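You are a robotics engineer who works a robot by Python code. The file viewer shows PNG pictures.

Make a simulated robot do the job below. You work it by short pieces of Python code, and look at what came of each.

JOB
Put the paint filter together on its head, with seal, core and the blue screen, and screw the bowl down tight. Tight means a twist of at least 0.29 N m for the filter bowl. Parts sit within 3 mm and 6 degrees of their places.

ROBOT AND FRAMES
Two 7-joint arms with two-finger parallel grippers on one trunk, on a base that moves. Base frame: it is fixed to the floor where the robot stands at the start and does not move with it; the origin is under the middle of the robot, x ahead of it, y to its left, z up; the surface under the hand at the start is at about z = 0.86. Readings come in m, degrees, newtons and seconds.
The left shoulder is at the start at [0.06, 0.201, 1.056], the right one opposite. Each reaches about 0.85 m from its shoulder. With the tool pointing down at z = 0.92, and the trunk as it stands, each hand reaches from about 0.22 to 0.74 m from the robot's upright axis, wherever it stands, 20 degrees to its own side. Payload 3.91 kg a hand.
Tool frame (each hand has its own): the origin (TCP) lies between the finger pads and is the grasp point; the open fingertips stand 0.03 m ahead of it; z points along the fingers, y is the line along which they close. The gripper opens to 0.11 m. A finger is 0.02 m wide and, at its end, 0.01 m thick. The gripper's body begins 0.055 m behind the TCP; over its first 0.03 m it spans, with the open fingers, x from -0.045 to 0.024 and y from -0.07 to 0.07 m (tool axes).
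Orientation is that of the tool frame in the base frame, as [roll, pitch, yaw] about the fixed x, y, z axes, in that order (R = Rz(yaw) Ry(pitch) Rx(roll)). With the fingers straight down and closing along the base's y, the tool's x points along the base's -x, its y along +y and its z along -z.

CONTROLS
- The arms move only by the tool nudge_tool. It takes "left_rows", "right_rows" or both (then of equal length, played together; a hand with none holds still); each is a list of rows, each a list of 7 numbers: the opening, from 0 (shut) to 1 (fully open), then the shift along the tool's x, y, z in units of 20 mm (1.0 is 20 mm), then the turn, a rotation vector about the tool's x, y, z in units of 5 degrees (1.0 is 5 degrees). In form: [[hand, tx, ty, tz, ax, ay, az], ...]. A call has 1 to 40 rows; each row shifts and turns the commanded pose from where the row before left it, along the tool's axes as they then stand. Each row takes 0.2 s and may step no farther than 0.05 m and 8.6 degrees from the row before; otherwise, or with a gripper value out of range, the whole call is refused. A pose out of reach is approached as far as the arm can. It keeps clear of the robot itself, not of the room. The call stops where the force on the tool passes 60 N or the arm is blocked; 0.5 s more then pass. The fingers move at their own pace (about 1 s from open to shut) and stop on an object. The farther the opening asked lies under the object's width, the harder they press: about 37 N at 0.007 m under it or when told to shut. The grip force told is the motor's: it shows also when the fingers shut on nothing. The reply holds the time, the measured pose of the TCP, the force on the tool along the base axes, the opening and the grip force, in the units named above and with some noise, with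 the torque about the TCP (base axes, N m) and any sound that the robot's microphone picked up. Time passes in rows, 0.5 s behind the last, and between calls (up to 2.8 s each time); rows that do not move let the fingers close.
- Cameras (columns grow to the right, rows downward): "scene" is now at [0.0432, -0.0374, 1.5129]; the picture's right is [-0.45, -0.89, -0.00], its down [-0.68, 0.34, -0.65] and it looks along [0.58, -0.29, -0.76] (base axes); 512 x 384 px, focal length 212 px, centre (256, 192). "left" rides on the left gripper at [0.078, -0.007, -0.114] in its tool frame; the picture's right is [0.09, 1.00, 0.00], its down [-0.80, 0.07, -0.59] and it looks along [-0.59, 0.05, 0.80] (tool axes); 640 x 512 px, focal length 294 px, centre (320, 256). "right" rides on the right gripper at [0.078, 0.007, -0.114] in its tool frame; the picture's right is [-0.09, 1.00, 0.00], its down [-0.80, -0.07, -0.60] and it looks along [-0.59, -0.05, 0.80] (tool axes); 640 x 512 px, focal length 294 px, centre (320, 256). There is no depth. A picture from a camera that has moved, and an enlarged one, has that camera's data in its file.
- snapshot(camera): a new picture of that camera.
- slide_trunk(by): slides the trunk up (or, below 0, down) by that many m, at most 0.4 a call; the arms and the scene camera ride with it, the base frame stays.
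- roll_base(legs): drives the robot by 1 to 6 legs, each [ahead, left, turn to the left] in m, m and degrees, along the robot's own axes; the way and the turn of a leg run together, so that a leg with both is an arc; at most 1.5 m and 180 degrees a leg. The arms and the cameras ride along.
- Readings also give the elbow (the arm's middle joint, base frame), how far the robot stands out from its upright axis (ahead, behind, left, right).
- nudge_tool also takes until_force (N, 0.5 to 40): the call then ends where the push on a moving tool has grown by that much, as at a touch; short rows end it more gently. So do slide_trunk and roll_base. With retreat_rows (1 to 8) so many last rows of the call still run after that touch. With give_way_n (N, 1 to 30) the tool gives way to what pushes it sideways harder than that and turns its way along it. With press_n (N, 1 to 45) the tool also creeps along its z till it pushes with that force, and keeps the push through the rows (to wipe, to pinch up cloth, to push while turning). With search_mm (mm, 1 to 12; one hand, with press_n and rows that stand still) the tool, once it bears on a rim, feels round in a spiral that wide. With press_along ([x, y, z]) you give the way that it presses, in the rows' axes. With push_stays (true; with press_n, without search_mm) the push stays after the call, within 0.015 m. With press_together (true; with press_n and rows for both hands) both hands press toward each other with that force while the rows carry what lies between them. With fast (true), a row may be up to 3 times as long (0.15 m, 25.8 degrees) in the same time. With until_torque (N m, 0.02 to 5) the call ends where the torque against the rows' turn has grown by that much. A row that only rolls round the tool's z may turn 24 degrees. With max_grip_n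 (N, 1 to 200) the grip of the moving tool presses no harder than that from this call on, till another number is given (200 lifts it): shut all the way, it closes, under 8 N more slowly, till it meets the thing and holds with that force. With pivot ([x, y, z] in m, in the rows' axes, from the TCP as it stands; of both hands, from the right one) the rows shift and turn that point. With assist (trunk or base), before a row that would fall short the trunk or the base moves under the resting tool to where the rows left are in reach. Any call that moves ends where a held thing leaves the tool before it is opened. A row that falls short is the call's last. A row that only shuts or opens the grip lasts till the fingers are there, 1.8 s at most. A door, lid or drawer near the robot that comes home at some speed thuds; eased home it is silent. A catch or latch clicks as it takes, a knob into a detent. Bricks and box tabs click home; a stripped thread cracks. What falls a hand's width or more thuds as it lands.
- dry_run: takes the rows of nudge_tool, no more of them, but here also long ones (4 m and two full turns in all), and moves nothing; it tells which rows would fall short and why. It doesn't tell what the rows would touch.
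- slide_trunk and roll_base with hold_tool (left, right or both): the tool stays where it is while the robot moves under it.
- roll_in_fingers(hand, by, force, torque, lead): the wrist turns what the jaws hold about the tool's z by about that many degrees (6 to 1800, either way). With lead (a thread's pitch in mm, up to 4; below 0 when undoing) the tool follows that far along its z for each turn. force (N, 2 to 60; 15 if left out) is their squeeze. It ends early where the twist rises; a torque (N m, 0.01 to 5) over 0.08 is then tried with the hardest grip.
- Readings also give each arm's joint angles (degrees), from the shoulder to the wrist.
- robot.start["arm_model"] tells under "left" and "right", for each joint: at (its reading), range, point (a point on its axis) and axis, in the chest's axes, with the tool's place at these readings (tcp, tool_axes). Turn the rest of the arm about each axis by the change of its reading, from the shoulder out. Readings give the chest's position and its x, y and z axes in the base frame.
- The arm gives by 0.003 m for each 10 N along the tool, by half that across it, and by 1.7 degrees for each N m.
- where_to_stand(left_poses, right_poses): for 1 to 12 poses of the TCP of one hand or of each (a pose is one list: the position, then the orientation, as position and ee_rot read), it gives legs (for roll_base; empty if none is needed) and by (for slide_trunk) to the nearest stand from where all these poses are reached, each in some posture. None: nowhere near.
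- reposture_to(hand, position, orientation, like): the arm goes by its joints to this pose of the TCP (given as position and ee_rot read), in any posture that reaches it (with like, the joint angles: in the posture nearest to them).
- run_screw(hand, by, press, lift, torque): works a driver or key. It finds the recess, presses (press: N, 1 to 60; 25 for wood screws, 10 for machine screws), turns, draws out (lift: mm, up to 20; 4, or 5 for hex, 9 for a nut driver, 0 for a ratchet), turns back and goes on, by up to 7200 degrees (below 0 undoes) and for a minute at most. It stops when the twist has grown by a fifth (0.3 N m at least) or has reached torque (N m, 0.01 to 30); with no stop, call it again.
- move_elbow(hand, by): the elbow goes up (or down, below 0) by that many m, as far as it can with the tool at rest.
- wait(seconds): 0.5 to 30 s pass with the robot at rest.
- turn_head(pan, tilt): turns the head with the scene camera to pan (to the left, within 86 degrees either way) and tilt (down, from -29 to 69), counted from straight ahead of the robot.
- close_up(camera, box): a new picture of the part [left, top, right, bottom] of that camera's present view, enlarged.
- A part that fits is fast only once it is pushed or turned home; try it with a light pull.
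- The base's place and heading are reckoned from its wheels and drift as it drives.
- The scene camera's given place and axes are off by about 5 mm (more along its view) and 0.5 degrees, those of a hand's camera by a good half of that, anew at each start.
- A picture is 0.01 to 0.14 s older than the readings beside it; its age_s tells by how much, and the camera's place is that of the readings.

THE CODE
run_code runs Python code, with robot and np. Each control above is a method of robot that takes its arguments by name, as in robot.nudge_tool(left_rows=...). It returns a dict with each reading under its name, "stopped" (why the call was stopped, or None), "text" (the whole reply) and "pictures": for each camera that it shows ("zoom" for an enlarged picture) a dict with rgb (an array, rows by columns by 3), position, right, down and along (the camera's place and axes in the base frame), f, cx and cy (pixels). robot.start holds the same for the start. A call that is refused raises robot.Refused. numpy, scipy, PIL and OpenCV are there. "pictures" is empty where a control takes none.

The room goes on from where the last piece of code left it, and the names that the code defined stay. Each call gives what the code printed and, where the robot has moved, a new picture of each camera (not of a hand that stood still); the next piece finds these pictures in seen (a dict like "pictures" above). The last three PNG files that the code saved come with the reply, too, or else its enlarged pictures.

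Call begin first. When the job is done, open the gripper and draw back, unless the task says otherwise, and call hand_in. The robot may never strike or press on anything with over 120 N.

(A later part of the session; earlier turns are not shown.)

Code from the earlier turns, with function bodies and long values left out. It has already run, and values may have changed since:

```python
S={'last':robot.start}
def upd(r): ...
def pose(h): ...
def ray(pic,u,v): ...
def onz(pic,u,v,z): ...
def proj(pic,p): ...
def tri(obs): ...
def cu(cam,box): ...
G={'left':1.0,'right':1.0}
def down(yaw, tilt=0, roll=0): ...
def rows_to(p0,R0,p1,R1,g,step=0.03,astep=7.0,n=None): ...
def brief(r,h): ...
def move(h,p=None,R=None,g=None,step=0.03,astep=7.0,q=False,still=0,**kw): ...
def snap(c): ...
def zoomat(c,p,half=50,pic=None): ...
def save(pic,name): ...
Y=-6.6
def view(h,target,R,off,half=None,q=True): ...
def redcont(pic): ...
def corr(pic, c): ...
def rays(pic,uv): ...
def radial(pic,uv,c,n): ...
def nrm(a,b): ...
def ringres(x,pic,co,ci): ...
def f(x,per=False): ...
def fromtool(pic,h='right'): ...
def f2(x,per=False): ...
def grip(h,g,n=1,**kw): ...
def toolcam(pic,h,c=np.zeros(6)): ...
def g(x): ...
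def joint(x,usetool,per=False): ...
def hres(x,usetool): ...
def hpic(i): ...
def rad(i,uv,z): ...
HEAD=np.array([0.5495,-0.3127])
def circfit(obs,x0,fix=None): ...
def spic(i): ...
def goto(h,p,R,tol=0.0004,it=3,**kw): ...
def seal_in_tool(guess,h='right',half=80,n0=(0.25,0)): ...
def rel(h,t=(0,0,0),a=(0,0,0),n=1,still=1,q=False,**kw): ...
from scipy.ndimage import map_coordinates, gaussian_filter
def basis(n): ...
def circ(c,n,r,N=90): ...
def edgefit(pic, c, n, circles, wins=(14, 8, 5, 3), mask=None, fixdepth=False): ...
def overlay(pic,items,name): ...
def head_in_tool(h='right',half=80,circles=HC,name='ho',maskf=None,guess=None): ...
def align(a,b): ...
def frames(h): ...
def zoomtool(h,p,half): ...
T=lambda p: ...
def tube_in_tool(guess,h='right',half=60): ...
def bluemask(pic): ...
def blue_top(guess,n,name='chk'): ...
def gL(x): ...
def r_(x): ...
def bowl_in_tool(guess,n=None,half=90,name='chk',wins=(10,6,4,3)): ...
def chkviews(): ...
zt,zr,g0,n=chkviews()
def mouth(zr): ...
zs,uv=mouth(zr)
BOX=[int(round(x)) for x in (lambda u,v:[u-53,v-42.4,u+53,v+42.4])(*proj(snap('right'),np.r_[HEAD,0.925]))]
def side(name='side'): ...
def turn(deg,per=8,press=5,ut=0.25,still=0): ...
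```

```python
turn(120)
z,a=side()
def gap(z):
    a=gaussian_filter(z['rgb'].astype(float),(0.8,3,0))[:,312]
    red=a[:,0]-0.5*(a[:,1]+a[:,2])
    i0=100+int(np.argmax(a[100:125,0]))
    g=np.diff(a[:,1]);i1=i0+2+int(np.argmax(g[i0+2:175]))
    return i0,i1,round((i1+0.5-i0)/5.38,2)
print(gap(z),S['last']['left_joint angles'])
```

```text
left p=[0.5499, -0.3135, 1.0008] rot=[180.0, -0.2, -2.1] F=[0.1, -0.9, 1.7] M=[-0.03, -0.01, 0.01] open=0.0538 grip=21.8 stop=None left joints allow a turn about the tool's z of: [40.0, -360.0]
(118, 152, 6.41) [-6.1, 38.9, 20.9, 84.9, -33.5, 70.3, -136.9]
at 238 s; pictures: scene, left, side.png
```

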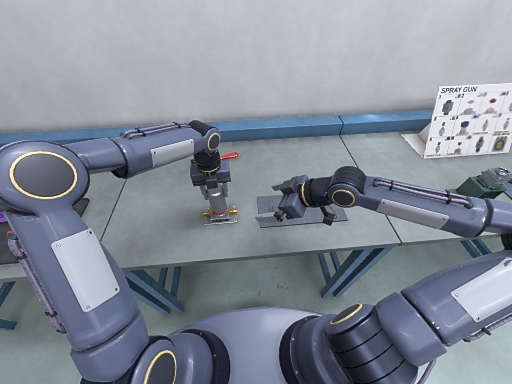

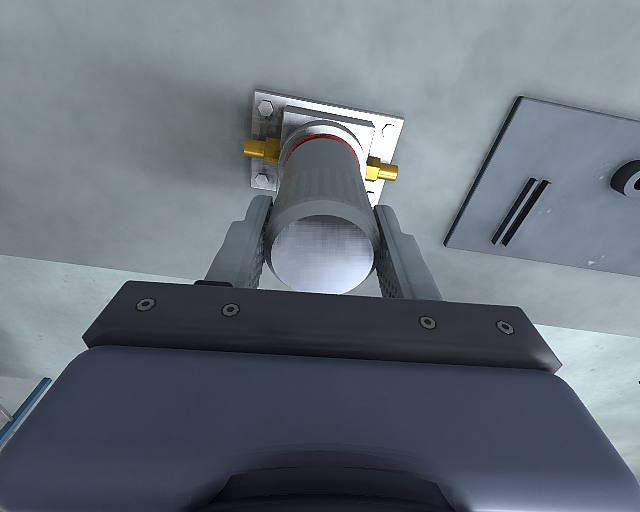

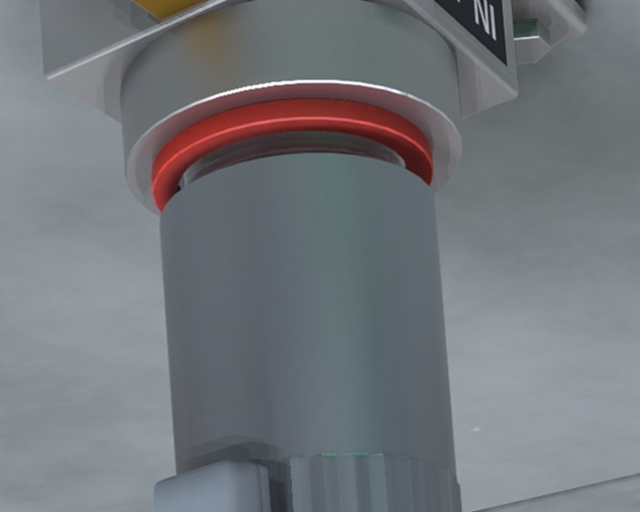

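```python
def regrasp(back,force=25):
    grip('left',0.62,2)
    rel('left',a=[0,0,-back],n=int(np.ceil(back/16)),still=2)
    c,n,zt=bowl_in_tool([0,0,-0.0100],half=130,wins=(16,8,4,3))
    for i in range(2):
        if np.hypot(c[0],c[1])<0.0005 and n[2]<0:break
        if np.hypot(c[0],c[1])>0.004: raise RuntimeError('off')
        rel('left',[c[0]*0.85,c[1]*0.85,0],still=2,q=True)
        c,n,zt=bowl_in_tool([0,0,c[2]],half=130,wins=(12,8,4,3))
    grip('left',0.0,4,max_grip_n=force)
regrasp(288)
turn(288)
z,a=side();print(gap(z),S['last']['left_joint angles'])
```

```text
left p=[0.5515, -0.312, 0.9974] rot=[180.0, -0.1, -2.2] F=[-0.1, 0.4, 0.2] M=[0.0, 0.02, 0.03] open=0.0678 grip=0.1 stop=None left joints allow a turn about the tool's z of: [40.0, -360.0]
left p=[0.5511, -0.3122, 0.999] rot=[-179.8, 0.3, -74.0] F=[0.3, 0.4, -0.1] M=[0.01, -0.02, -0.02] open=0.0678 grip=0.0 stop=None left joints allow a turn about the tool's z of: [330.0, -90.0]
bowl top [ -0.3973   0.3984 -10.7715] guess [  0.   0. -10.] [-0.0048 -0.0029 -1.    ] 0.111 144
bowl top [  0.2101  -0.3081 -11.2186] guess [  0.       0.     -10.7715] [-0.0051 -0.002  -1.    ] 0.093 149
left p=[0.5491, -0.3115, 0.9982] rot=[-179.8, 0.0, -74.3] F=[-1.1, -0.1, -0.3] M=[0.01, 0.0, -0.02] open=0.053 grip=21.8 stop=None left joints allow a turn about the tool's z of: [330.0, -90.0]
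left p=[0.5495, -0.3124, 0.9958] rot=[180.0, 0.0, -2.2] F=[-0.9, -1.1, 6.5] M=[0.03, 0.04, 0.04] open=0.053 grip=22.3 stop=None left joints allow a turn about the tool's z of: [40.0, -360.0]
(118, 144, 4.93) [-4.8, 39.5, 22.6, 85.2, -34.7, 70.3, -136.2]
at 253 s; pictures: scene, left, chk.png, side.png
```

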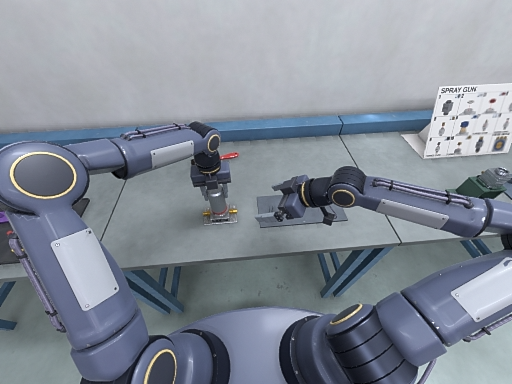

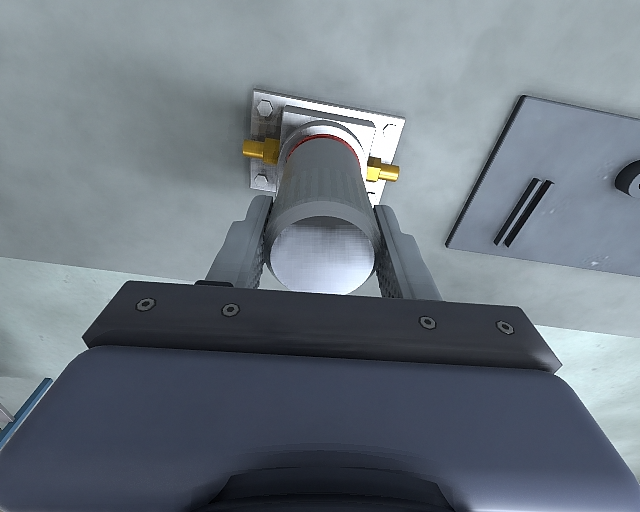

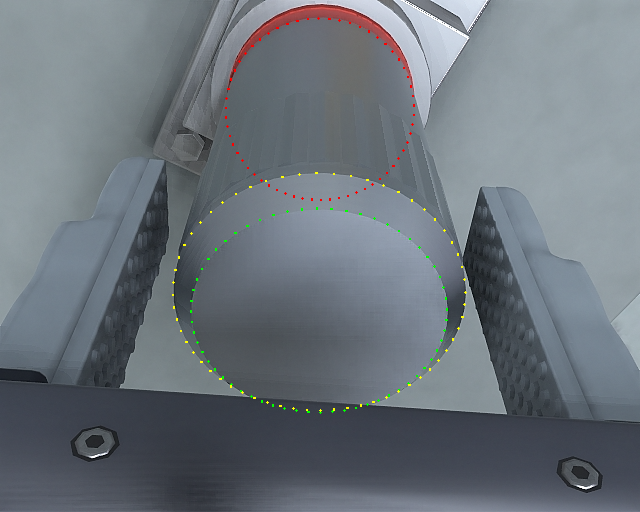

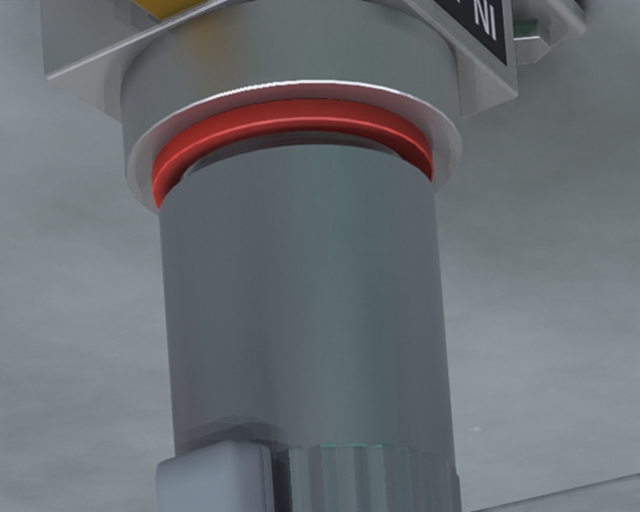

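```python
def regrasp(back,force=25):
    grip('left',0.62,2)
    rel('left',t=[0,0,-0.0012],a=[0,0,-back],n=int(np.ceil(back/16)),still=2,q=True)
    c,n,zt=bowl_in_tool([0,0,-0.0105],half=130,wins=(16,8,4,3))
    for i in range(2):
        if np.hypot(c[0],c[1])<0.0005:break
        if np.hypot(c[0],c[1])>0.004: raise RuntimeError('off')
        rel('left',[c[0]*0.75,c[1]*0.75,0],still=2,q=True)
        c,n,zt=bowl_in_tool([0,0,c[2]],half=130,wins=(12,8,4,3))
    grip('left',0.0,4,max_grip_n=force)
for k in range(2):
    regrasp(288,16)
    r=turn(288,press=4,ut=0.2)
    z,a=side();print(gap(z),S['last']['left_joint angles'])
    if r['stopped']:break
```

```text
left p=[0.5499, -0.3122, 0.9955] rot=[180.0, 0.1, -2.2] F=[0.1, 1.1, 0.0] M=[0.01, 0.0, -0.01] open=0.0681 grip=0.2 stop=None left joints allow a turn about the tool's z of: [40.0, -360.0]
bowl top [ -0.1164  -0.7077 -11.4609] guess [  0.    0.  -10.5] [-0.0009 -0.0093 -1.    ] 0.097 137
bowl top [  0.0846  -0.5962 -11.6279] guess [  0.       0.     -11.4609] [-0.0012 -0.0092 -1.    ] 0.094 142
bowl top [ -0.2629   0.5428 -12.154 ] guess [  0.       0.     -11.6279] [-0.0028 -0.0073 -1.    ] 0.095 135
left p=[0.5498, -0.3122, 0.9965] rot=[-179.9, -0.1, -74.3] F=[-0.8, -0.4, -0.4] M=[0.0, -0.01, 0.02] open=0.0531 grip=14.7 stop=None left joints allow a turn about the tool's z of: [330.0, -90.0]
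left p=[0.5493, -0.3117, 0.9952] rot=[179.9, -0.2, -2.1] F=[-1.7, -1.5, 4.2] M=[-0.03, 0.03, 0.03] open=0.0531 grip=15.0 stop=None left joints allow a turn about the tool's z of: [40.0, -360.0]
(118, 135, 3.25) [-3.4, 40.0, 24.7, 85.4, -36.2, 70.4, -135.0]
left p=[0.5497, -0.3112, 0.9951] rot=[180.0, -0.1, -2.1] F=[0.4, 0.5, -0.5] M=[-0.01, 0.01, 0.02] open=0.0681 grip=0.1 stop=None left joints allow a turn about the tool's z of: [40.0, -360.0]
bowl top [ -0.1653   0.6022 -11.7495] guess [  0.    0.  -10.5] [-0.0026  0.001  -1.    ] 0.098 139
bowl top [ -0.2532   0.4806 -11.404 ] guess [  0.       0.     -11.7495] [-0.0026 -0.0011 -1.    ] 0.09 137
bowl top [ -0.2496  -0.2087 -11.9689] guess [  0.      0.    -11.404] [-0.0026 -0.0003 -1.    ] 0.106 141
left p=[0.5501, -0.3126, 0.9955] rot=[-180.0, 0.1, -74.4] F=[-0.3, -0.9, 1.0] M=[-0.04, 0.0, -0.01] open=0.0536 grip=15.0 stop=None left joints allow a turn about the tool's z of: [330.0, -90.0]
left p=[0.5482, -0.3129, 0.9935] rot=[-179.9, -0.1, -2.0] F=[-0.4, -1.3, 3.4] M=[0.01, -0.07, 0.0] open=0.0536 grip=14.9 stop=None left joints allow a turn about the tool's z of: [50.0, -360.0]
(118, 126, 1.58) [-2.7, 40.3, 25.8, 85.5, -37.0, 70.7, -134.3]
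at 286 s; pictures: scene, left, chk.png, side.png
```

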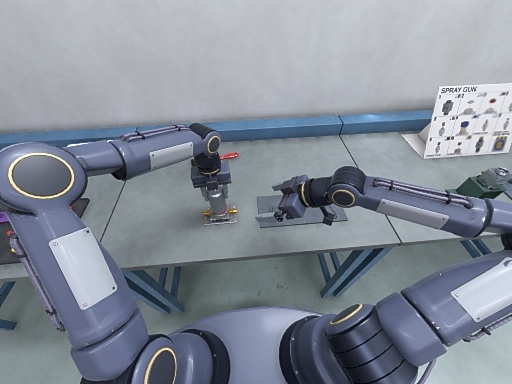

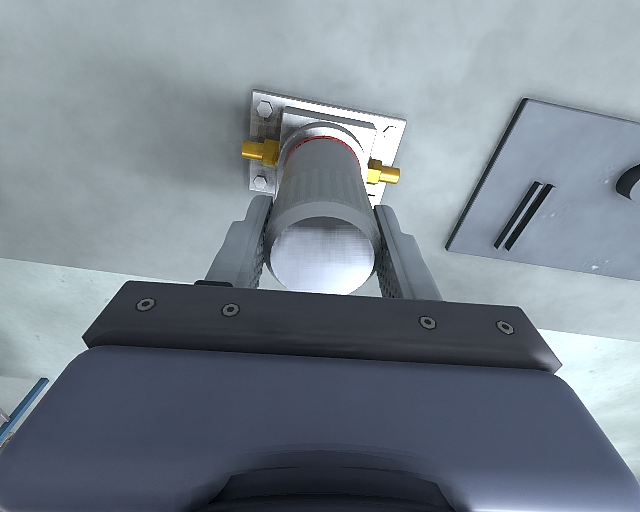

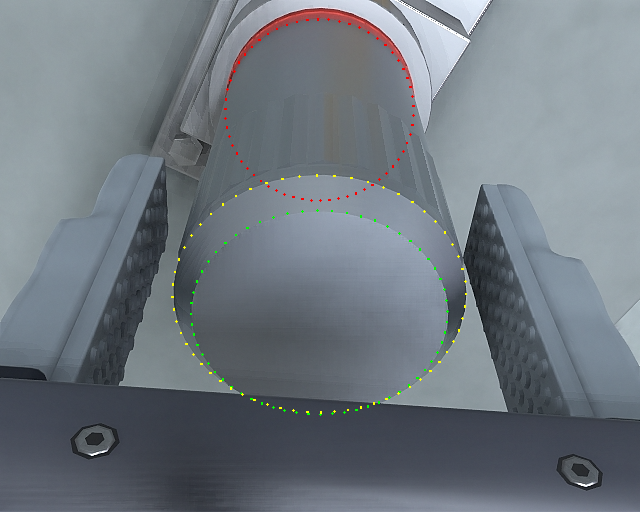

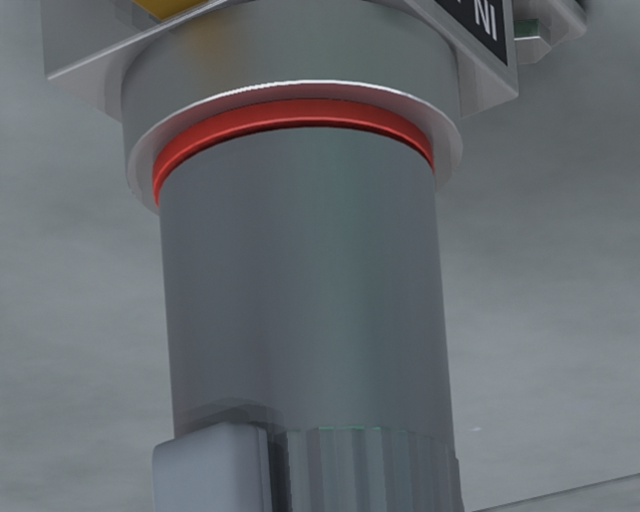

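```python
regrasp(288,16)
r=turn(160,per=5,press=4,ut=0.15,still=2)
z,a=side();print(gap(z),S['last']['left_joint angles'])
```

```text
left p=[0.5492, -0.3117, 0.9924] rot=[180.0, 0.1, -2.5] F=[-0.4, 0.1, -0.2] M=[0.0, -0.01, 0.03] open=0.0686 grip=0.1 stop=None left joints allow a turn about the tool's z of: [50.0, -360.0]
bowl top [ -0.3216  -0.269  -11.4044] guess [  0.    0.  -10.5] [-0.0043 -0.0014 -1.    ] 0.096 136
left p=[0.5508, -0.3122, 0.9933] rot=[-179.7, 0.0, -74.0] F=[-1.0, -0.3, -1.0] M=[-0.05, -0.02, 0.0] open=0.0539 grip=14.4 stop=None left joints allow a turn about the tool's z of: [330.0, -90.0]
left p=[0.5498, -0.3127, 0.9935] rot=[180.0, 0.2, 125.8] F=[1.1, -1.4, 3.1] M=[0.0, 0.13, 0.06] open=0.0537 grip=14.4 stop=None left joints allow a turn about the tool's z of: [170.0, -250.0]
(118, 122, 0.84) [-19.4, 37.9, 0.0, 85.7, -20.9, 64.6, -17.8]
at 301 s; pictures: scene, left, chk.png, side.png
```

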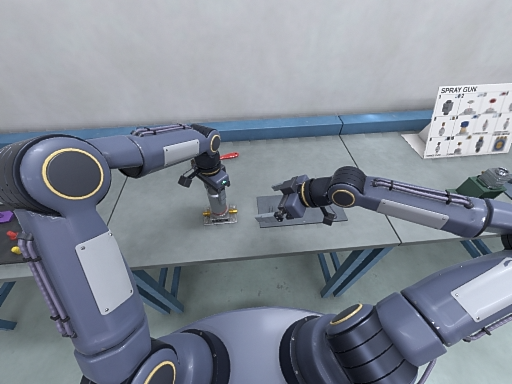

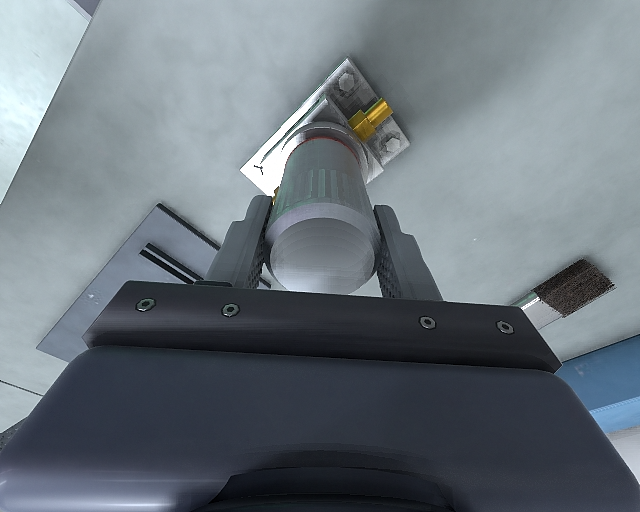

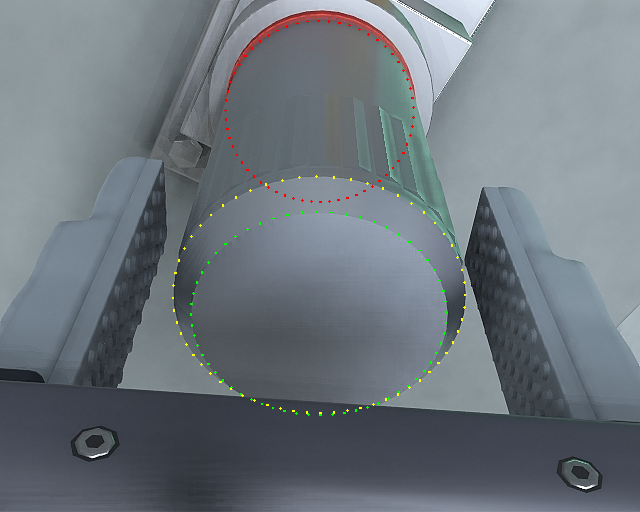

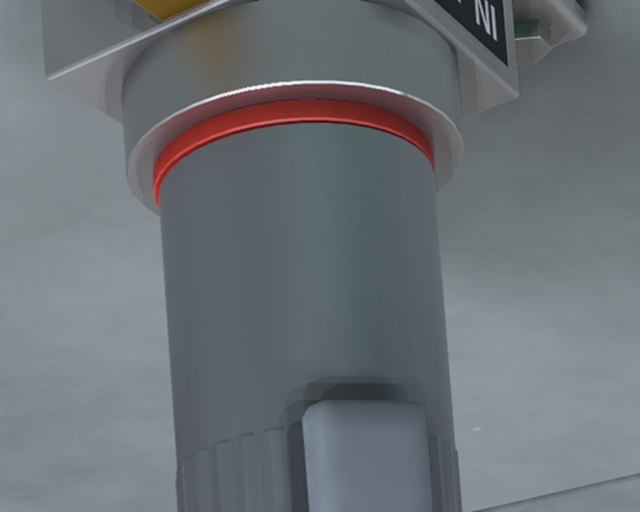

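```python
r=turn(95,per=2.5,press=4,ut=0.15,still=2)
z,a=side();print(gap(z),S['last']['left_joint angles'])
```

```text
left p=[0.5501, -0.3124, 0.9917] rot=[180.0, -0.1, 31.0] F=[-0.3, -2.4, -0.5] M=[-0.06, -0.09, 0.01] open=0.0537 grip=14.1 stop=stopped in row 39 (left hand): the torque grew by the amount asked; the commanded pose is now the measured one left joints allow a turn about the tool's z of: [80.0, -340.0] | stopped in row 39 (left hand): the torque grew by the amount asked; the commanded pose is now the measured one
(117, 120, 0.65) [-6.3, 39.4, 20.0, 85.7, -33.6, 68.8, -103.6]
at 310 s; pictures: scene, left, side.png
```

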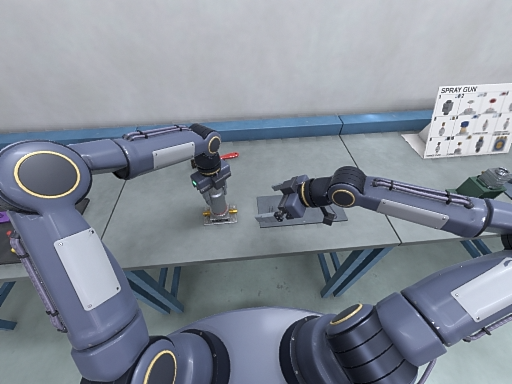

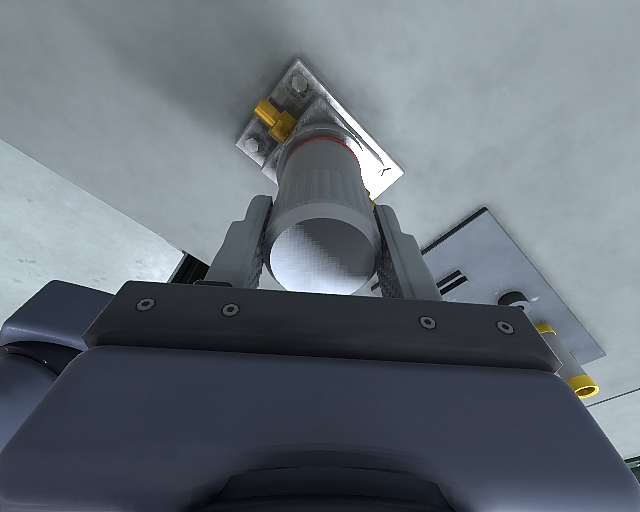

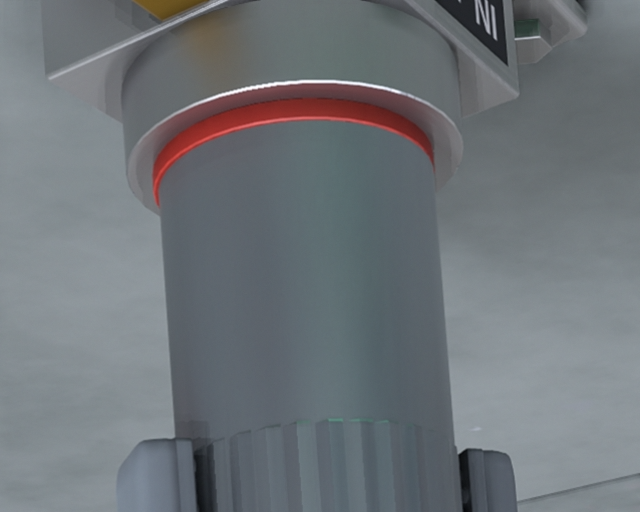

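```python
grip('left',0.0,3,max_grip_n=32)
log=[]
for k in range(30):
    r=upd(robot.nudge_tool(left_rows=[[0,0,0,0,0,0,0.3],[0,0,0,0,0,0,0]]))
    log.append((r['left_ee_rot'][2],r['left_moment'][2]));print(r['left_ee_rot'],r['left_moment'],r['left_wrist_force'],r['left_opening'],r['stopped'],[l for l in r['text'].split('\n') if 'sound' in l or 'hear' in l])
    if r['left_moment'][2]>0.36 or r['stopped']:break
```

```text
left p=[0.5501, -0.3124, 0.9917] rot=[180.0, -0.1, 31.0] F=[-1.9, -1.2, 0.2] M=[-0.42, -0.46, 0.01] open=0.0537 grip=29.3 stop=None left joints allow a turn about the tool's z of: [80.0, -340.0]
[-180.0, -0.1, 29.9] [0.41, 0.44, 0.16] [0.5, -3.0, -1.1] 0.0537 None []
[179.9, -0.1, 28.7] [-0.46, -0.44, 0.18] [-1.7, -1.4, -0.1] 0.0537 None []
[-180.0, -0.1, 27.1] [0.41, 0.43, 0.16] [0.3, -2.6, -0.1] 0.0537 None []
[-179.9, -0.1, 25.7] [-0.39, -0.45, 0.22] [-1.3, 1.1, -0.2] 0.0537 None []
[180.0, -0.1, 24.2] [0.38, 0.39, 0.19] [4.0, -1.0, 0.9] 0.0537 None []
[-179.9, -0.2, 22.8] [0.01, 0.08, 0.29] [3.8, 0.0, -0.6] 0.0537 None []
[180.0, 0.0, 21.1] [-0.13, -0.23, 0.29] [0.1, 2.0, 0.8] 0.0537 None []
[-179.9, -0.1, 19.6] [-0.05, -0.28, 0.28] [-0.5, -0.8, 0.4] 0.0537 None []
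[-180.0, 0.0, 18.1] [-0.12, -0.11, 0.29] [-0.2, 1.9, 0.4] 0.0537 None []
[-179.9, 0.0, 16.8] [0.17, 0.19, 0.36] [0.0, -1.4, -0.7] 0.0537 None []
[-179.9, 0.0, 15.1] [0.23, 0.25, 0.25] [0.5, 0.8, 0.7] 0.0537 None []
[-180.0, 0.0, 13.7] [0.01, 0.05, 0.28] [-1.8, 1.7, -0.1] 0.0537 None []
[180.0, 0.0, 12.2] [-0.01, -0.07, 0.36] [2.9, 2.0, -0.4] 0.0537 None []
[180.0, 0.1, 10.7] [-0.07, -0.23, 0.3] [-0.4, 0.6, 0.1] 0.0537 None []
[-180.0, 0.1, 9.4] [-0.15, -0.2, 0.44] [-0.3, 0.5, -1.2] 0.0537 None []
at 319 s; pictures: scene, left
```

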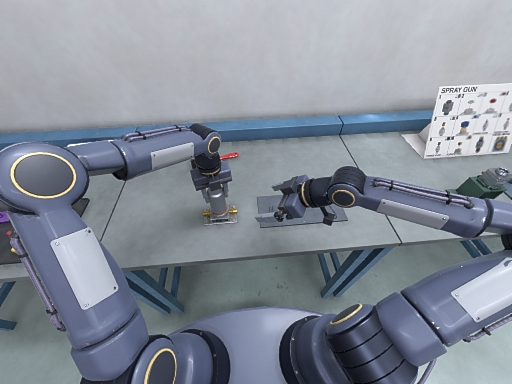

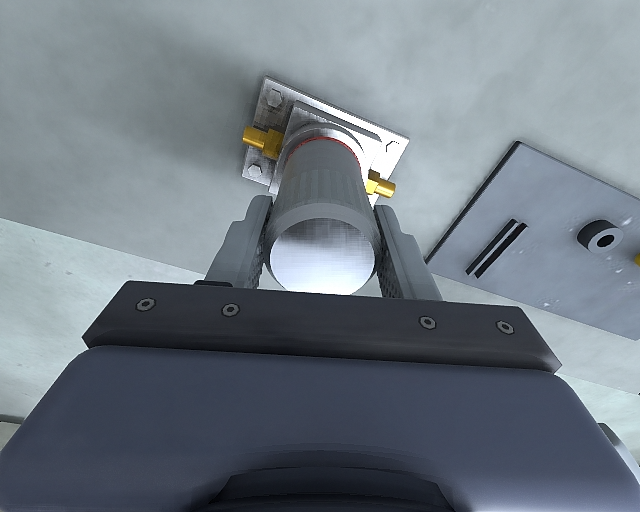

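```python
vals=[]
for k in range(16):
    r=upd(robot.nudge_tool(left_rows=[[0,0,0,0,0,0,0.24],[0,0,0,0,0,0,0]],max_grip_n=26))
    vals.append(r['left_moment'][2]);print(r['left_ee_rot'],r['left_moment'],r['left_wrist_force'],r['left_opening'],r['left_grasp_force'],r['stopped'],[l for l in r['text'].split('\n') if not l.startswith(('time_s','left','right','trunk','robot x','stands','chest','head pan'))])
    if (len(vals)>=3 and np.mean(vals[-3:])>0.46) or vals[-1]>0.6 or r['stopped']:break
ms=[]
for k in range(5):
    r=upd(robot.wait(seconds=0.5));ms.append(r['left_moment'][2])
print(ms,r['left_ee_rot'])
z,a=side();print(gap(z),S['last']['left_joint angles'])
```

```text
[-180.0, 0.1, 8.2] [-0.12, -0.16, 0.4] [0.4, 3.1, -1.8] 0.0537 22.2 None []
[-180.0, 0.0, 7.3] [0.0, -0.01, 0.44] [-0.6, 2.8, 0.4] 0.0537 22.5 None []
[-180.0, 0.0, 6.0] [-0.06, -0.03, 0.45] [2.3, 2.6, -2.0] 0.0537 22.4 None []
[180.0, 0.0, 4.7] [0.3, 0.02, 0.47] [2.2, 1.0, -0.2] 0.0537 22.8 None []
[-179.9, 0.1, 3.3] [-0.06, 0.0, 0.4] [0.2, 0.4, -1.5] 0.0537 22.6 None []
[-179.9, 0.2, 2.4] [-0.03, -0.07, 0.4] [-0.8, 0.3, -1.6] 0.0537 22.1 None []
[180.0, 0.0, 0.9] [-0.01, 0.07, 0.44] [-1.0, 1.3, -0.4] 0.0537 22.4 None []
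[-179.9, -0.1, -0.4] [-0.1, 0.03, 0.31] [-0.9, 1.0, 0.6] 0.0537 21.9 None []
[-180.0, -0.1, -1.5] [-0.2, 0.0, 0.34] [-0.2, 1.6, -0.8] 0.0536 22.3 None []
[180.0, -0.1, -2.5] [0.26, 0.08, 0.36] [0.4, 1.3, -0.7] 0.0536 22.0 None []
[-180.0, 0.0, -3.7] [-0.02, -0.02, 0.29] [2.5, 0.6, -0.4] 0.0536 20.9 None []
[-179.9, 0.1, -5.3] [-0.11, -0.01, 0.35] [-0.6, 2.6, 0.1] 0.0535 20.4 None []
[179.9, -0.3, -6.3] [0.09, 0.02, 0.36] [-0.4, 0.9, -0.1] 0.0533 20.1 None []
[180.0, -0.1, -7.6] [-0.04, 0.05, 0.3] [1.1, 1.4, 0.4] 0.053 19.3 None []
[-180.0, 0.0, -8.9] [-0.05, 0.07, 0.21] [-0.3, 3.0, -0.6] 0.0528 21.8 None []
[180.0, 0.1, -9.5] [-0.15, -0.04, 0.49] [0.0, 1.9, 0.0] 0.0528 22.2 None []
[0.34, 0.33, 0.2, 0.19, 0.15] [-180.0, 0.1, -10.2]
(117, 119, 0.46) [-1.1, 40.9, 28.2, 85.7, -38.6, 71.3, -141.5]
at 330 s; pictures: scene, left, side.png
```

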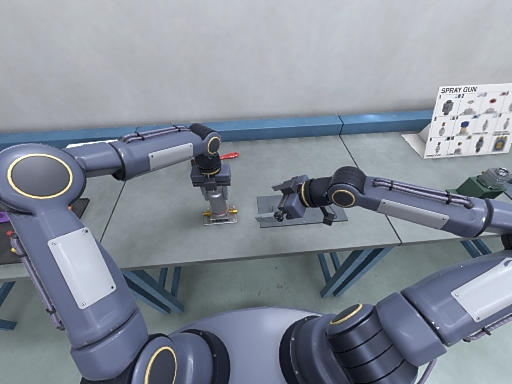

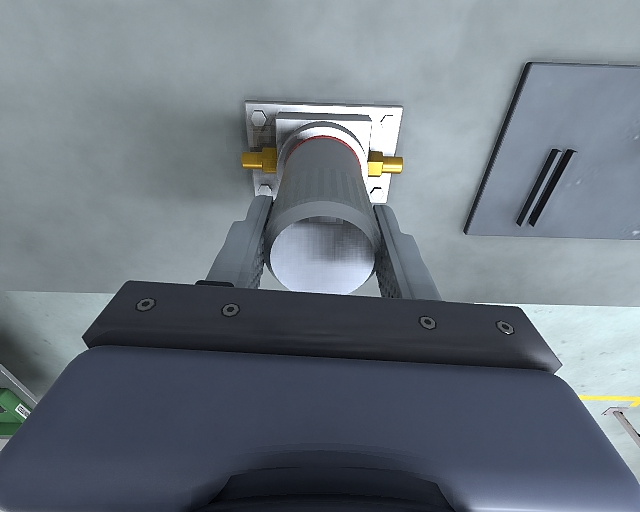

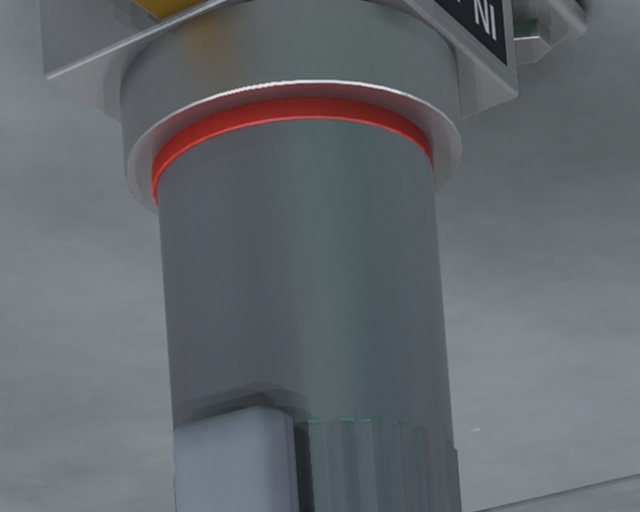

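```python
regrasp(68,40)
KB=[int(round(x)) for x in (lambda u,v:[u-53,v-42.4,u+53,v+42.4])(*proj(snap('right'),np.r_[HEAD,0.975]))]
k0=cu('right',KB);save(k0,'k0')
for k in range(3):
    r=upd(robot.wait(seconds=0.5));print(r['left_moment'],r['left_wrist_force'],r['left_opening'],r['left_grasp_force'])
```

```text
left p=[0.5495, -0.3121, 0.9925] rot=[-179.9, -0.3, -10.5] F=[0.7, -1.0, -0.3] M=[0.0, -0.02, -0.01] open=0.068 grip=0.0 stop=None left joints allow a turn about the tool's z of: [40.0, -360.0]
bowl top [ -0.0408  -0.3302 -11.4467] guess [  0.    0.  -10.5] [ 0.0041  0.0015 -1.    ] 0.089 135
left p=[0.5501, -0.3128, 0.9926] rot=[-179.9, -0.2, 57.5] F=[0.5, 1.0, 0.3] M=[-0.06, -0.06, -0.01] open=0.0528 grip=36.8 stop=None left joints allow a turn about the tool's z of: [100.0, -310.0]
[-0.04, -0.07, -0.01] [-0.8, 2.5, 0.6] 0.0528 37.0
[-0.02, -0.03, -0.02] [-1.3, 2.6, -0.2] 0.0528 36.8
[0.0, -0.33, 0.05] [-1.6, 2.9, -0.2] 0.0528 36.8
at 336 s; pictures: scene, left, chk.png, k0.png
```

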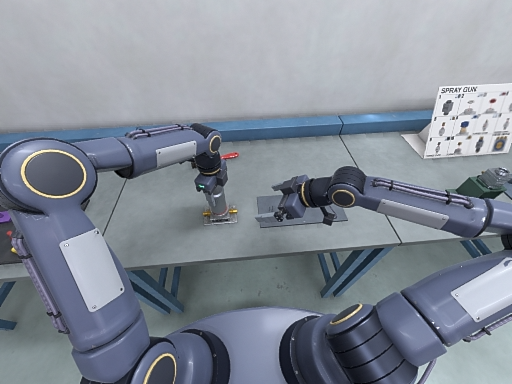

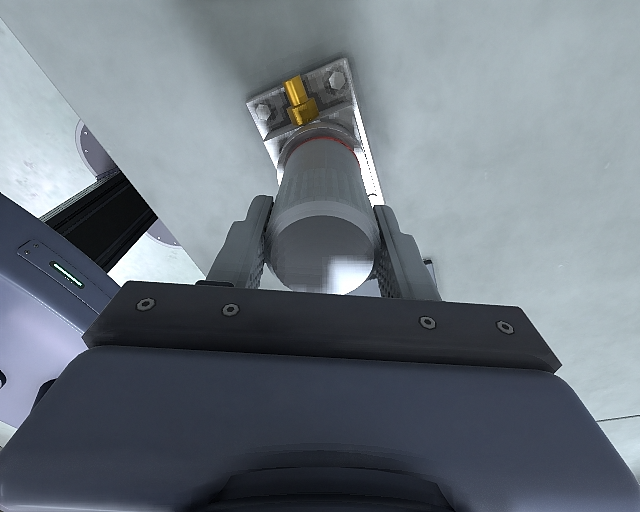

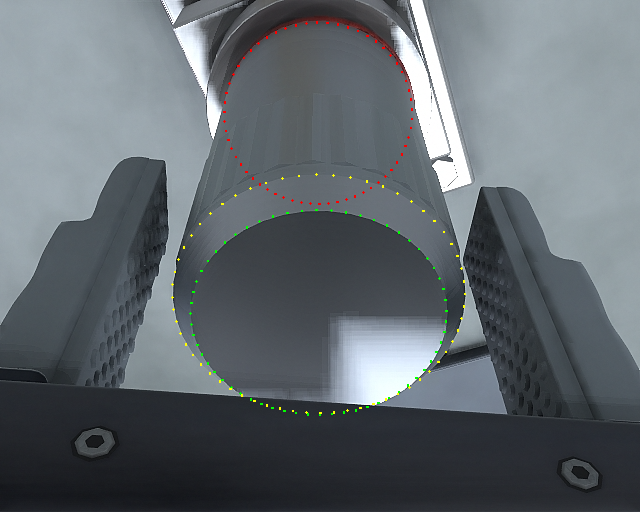

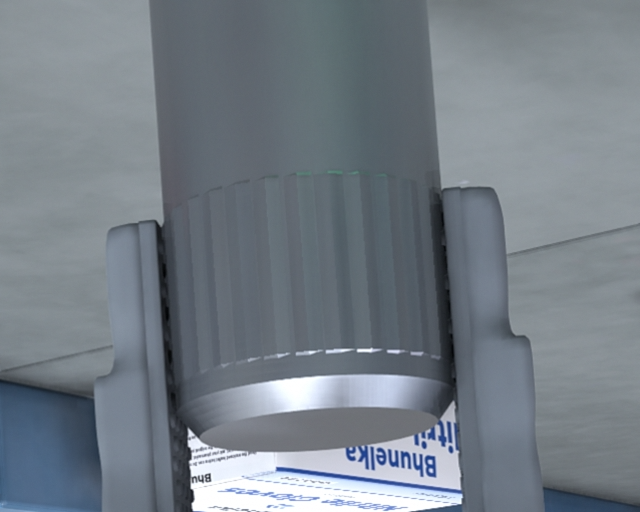

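```python
def strip(z):
    a=z['rgb'].astype(float).mean(2)
    rows=[np.roll(a[v],-int(round((v-200)*0.055))) for v in range(200,330)]
    s=np.mean(rows,0);return gaussian_filter(s,1)-gaussian_filter(s,8)
s0=strip(k0)
def shift(z):
    s=strip(z);xs=np.arange(250,380);ds=np.arange(-16,16.01,0.1)
    e=[np.sum((np.interp(xs+d,np.arange(640),s)-s0[xs])**2) for d in ds];return ds[int(np.argmin(e))]/2.5
for k in range(10):
    r=upd(robot.nudge_tool(left_rows=[[0,0,0,0,0,0,0.1],[0,0,0,0,0,0,0]]))
    z=cu('right',KB)
    print(r['left_ee_rot'][2],r['left_moment'],r['left_opening'],r['left_grasp_force'],'knurl deg',round(shift(z),2),r['stopped'])
    if r['left_moment'][2]>0.5 or r['stopped']:break
ms=[]
for k in range(4):
    r=upd(robot.wait(seconds=0.5));ms.append(r['left_moment'][2])
z=cu('right',KB);print(ms,shift(z));save(z,'k1')
```

```text
57.4 [-0.13, -0.34, 0.28] 0.0528 37.5 knurl deg -0.08 None
57.2 [0.18, 0.46, 0.39] 0.0528 37.0 knurl deg 0.44 None
56.7 [0.0, -0.04, 0.52] 0.0528 36.8 knurl deg 0.76 None
[0.35, 0.19, 0.23, 0.14] 1.0399999999999736
at 340 s; pictures: scene, k1.png
```

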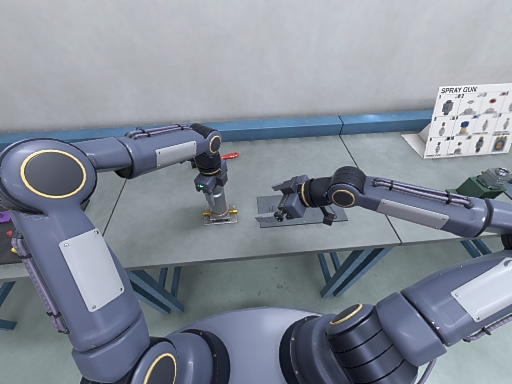

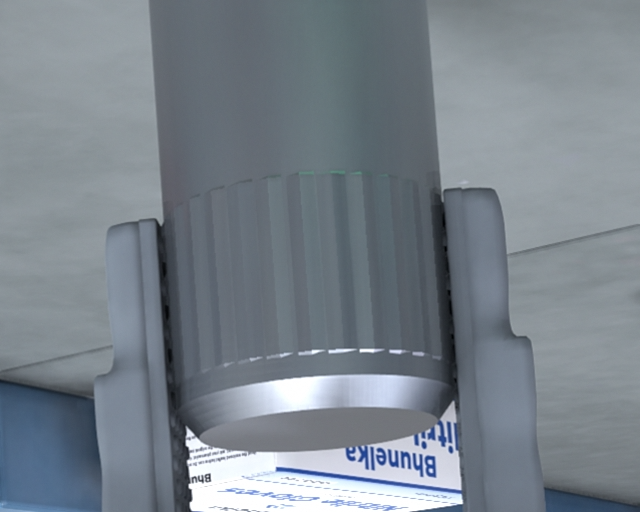

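```python
r=upd(robot.wait(seconds=1.5));print('before',r['left_moment'])
r=upd(robot.nudge_tool(left_rows=[[0,0,0,0,0,0,0.08]]*10,until_torque=0.35));brief(r,'left')
z=cu('right',KB);print('knurl deg',shift(z))
grip('left',0.75,3)
z=cu('right',KB);print('knurl deg after opening',shift(z))
rel('left',[0,0,-0.10],n=6)
z=zoomat('right',np.r_[HEAD,0.95],90);save(z,'fin')
z,a=side();print(gap(z))
```

```text
before [0.34, 0.55, 0.08]
left p=[0.5501, -0.3127, 0.9924] rot=[179.9, -0.2, 55.8] F=[-0.6, 1.2, -0.3] M=[-0.02, -0.07, -0.01] open=0.0528 grip=36.8 stop=stopped in row 4 (left hand): the torque grew by the amount asked; the commanded pose is now the measured one left joints allow a turn about the tool's z of: [100.0, -320.0] | stopped in row 4 (left hand): the torque grew by the amount asked; the commanded pose is now the measured one
knurl deg 1.3199999999999732
left p=[0.5502, -0.3131, 0.9926] rot=[-180.0, -0.2, 55.8] F=[0.2, 1.1, 0.1] M=[-0.01, -0.01, 0.0] open=0.0827 grip=0.0 stop=None left joints allow a turn about the tool's z of: [100.0, -320.0]
knurl deg after opening 1.7199999999999704
left p=[0.5506, -0.3121, 1.0937] rot=[-180.0, -0.2, 55.8] F=[-0.5, -0.8, 0.3] M=[-0.02, 0.01, -0.01] open=0.0827 grip=0.1 stop=None left joints allow a turn about the tool's z of: [100.0, -310.0]
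(117, 120, 0.65)
at 346 s; pictures: scene, left, fin.png, side.png
```

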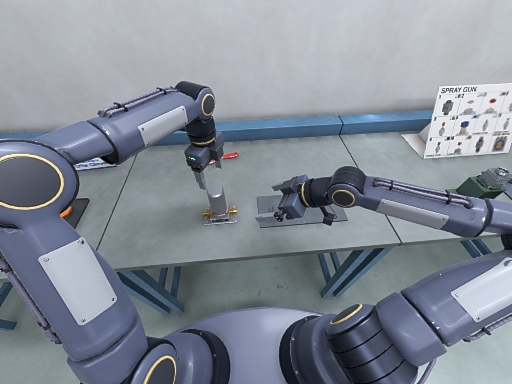

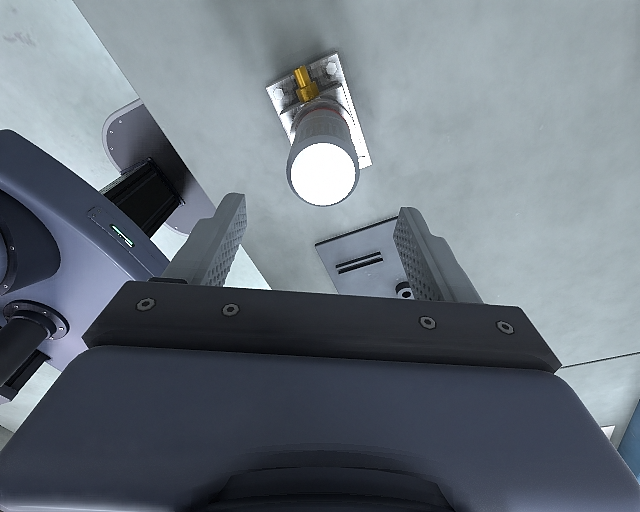

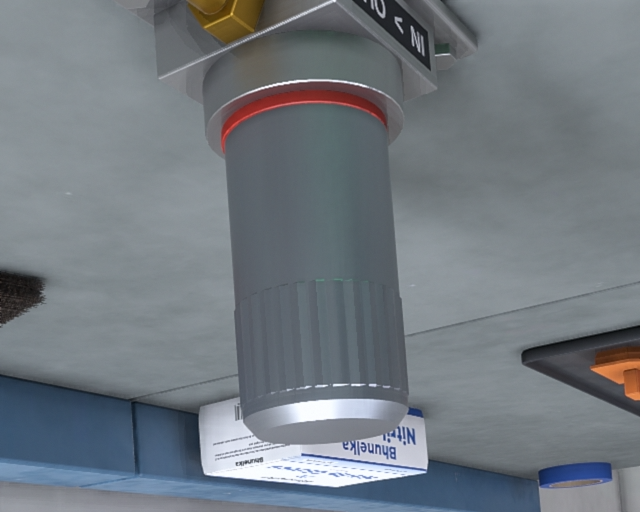

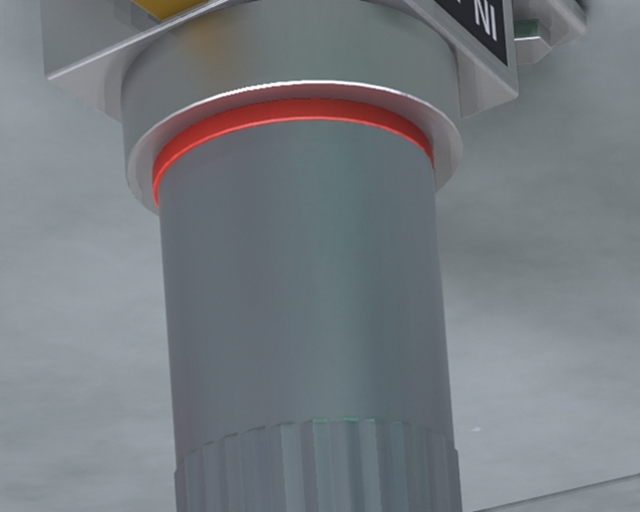

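```python
move('left',[0.42,-0.05,1.16],down(Y-40),g=1.0)
move('right',[0.36,-0.62,1.16],down(Y+20,10))
r=upd(robot.wait(seconds=1.5))
z=cu('scene',[170,140,370,260])
```

```text
left p=[0.4196, -0.0505, 1.1591] rot=[179.9, 0.0, 133.4] F=[0.4, -0.2, -0.1] M=[0.0, 0.0, -0.01] open=0.1098 grip=0.1 stop=None left joints allow a turn about the tool's z of: [130.0, -210.0]
right p=[0.3587, -0.6212, 1.1613] rot=[179.5, 10.1, -166.7] F=[0.4, 0.9, -0.6] M=[0.01, 0.02, -0.02] open=0.1103 grip=0.0 stop=None right joints allow a turn about the tool's z of: [170.0, -210.0]
at 353 s; pictures: scene, right, left, 541_zoom.png
```

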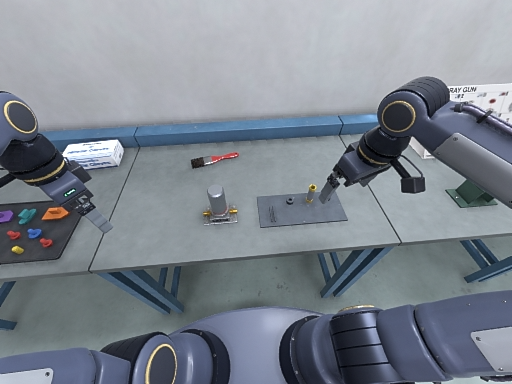

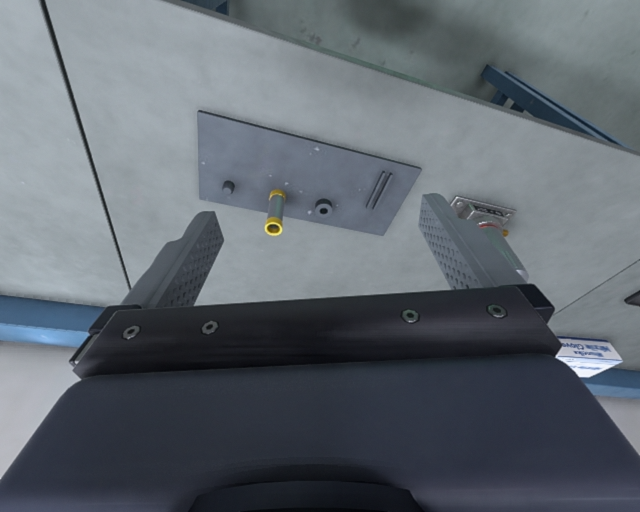

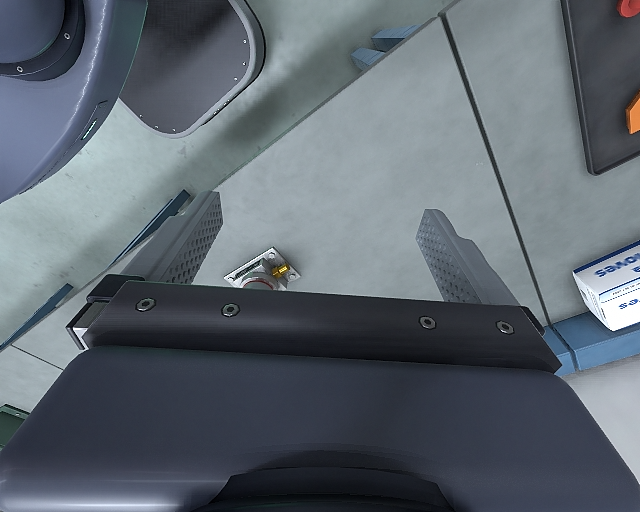

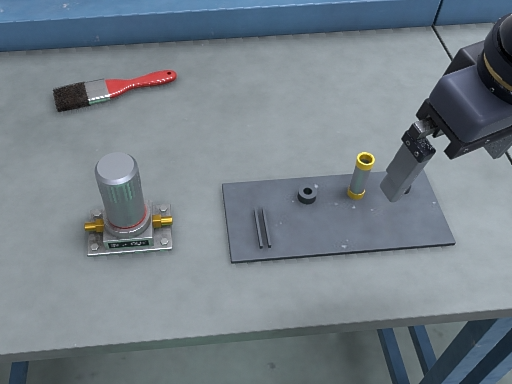

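Request:
hand_in()

```text
Handed in.
```

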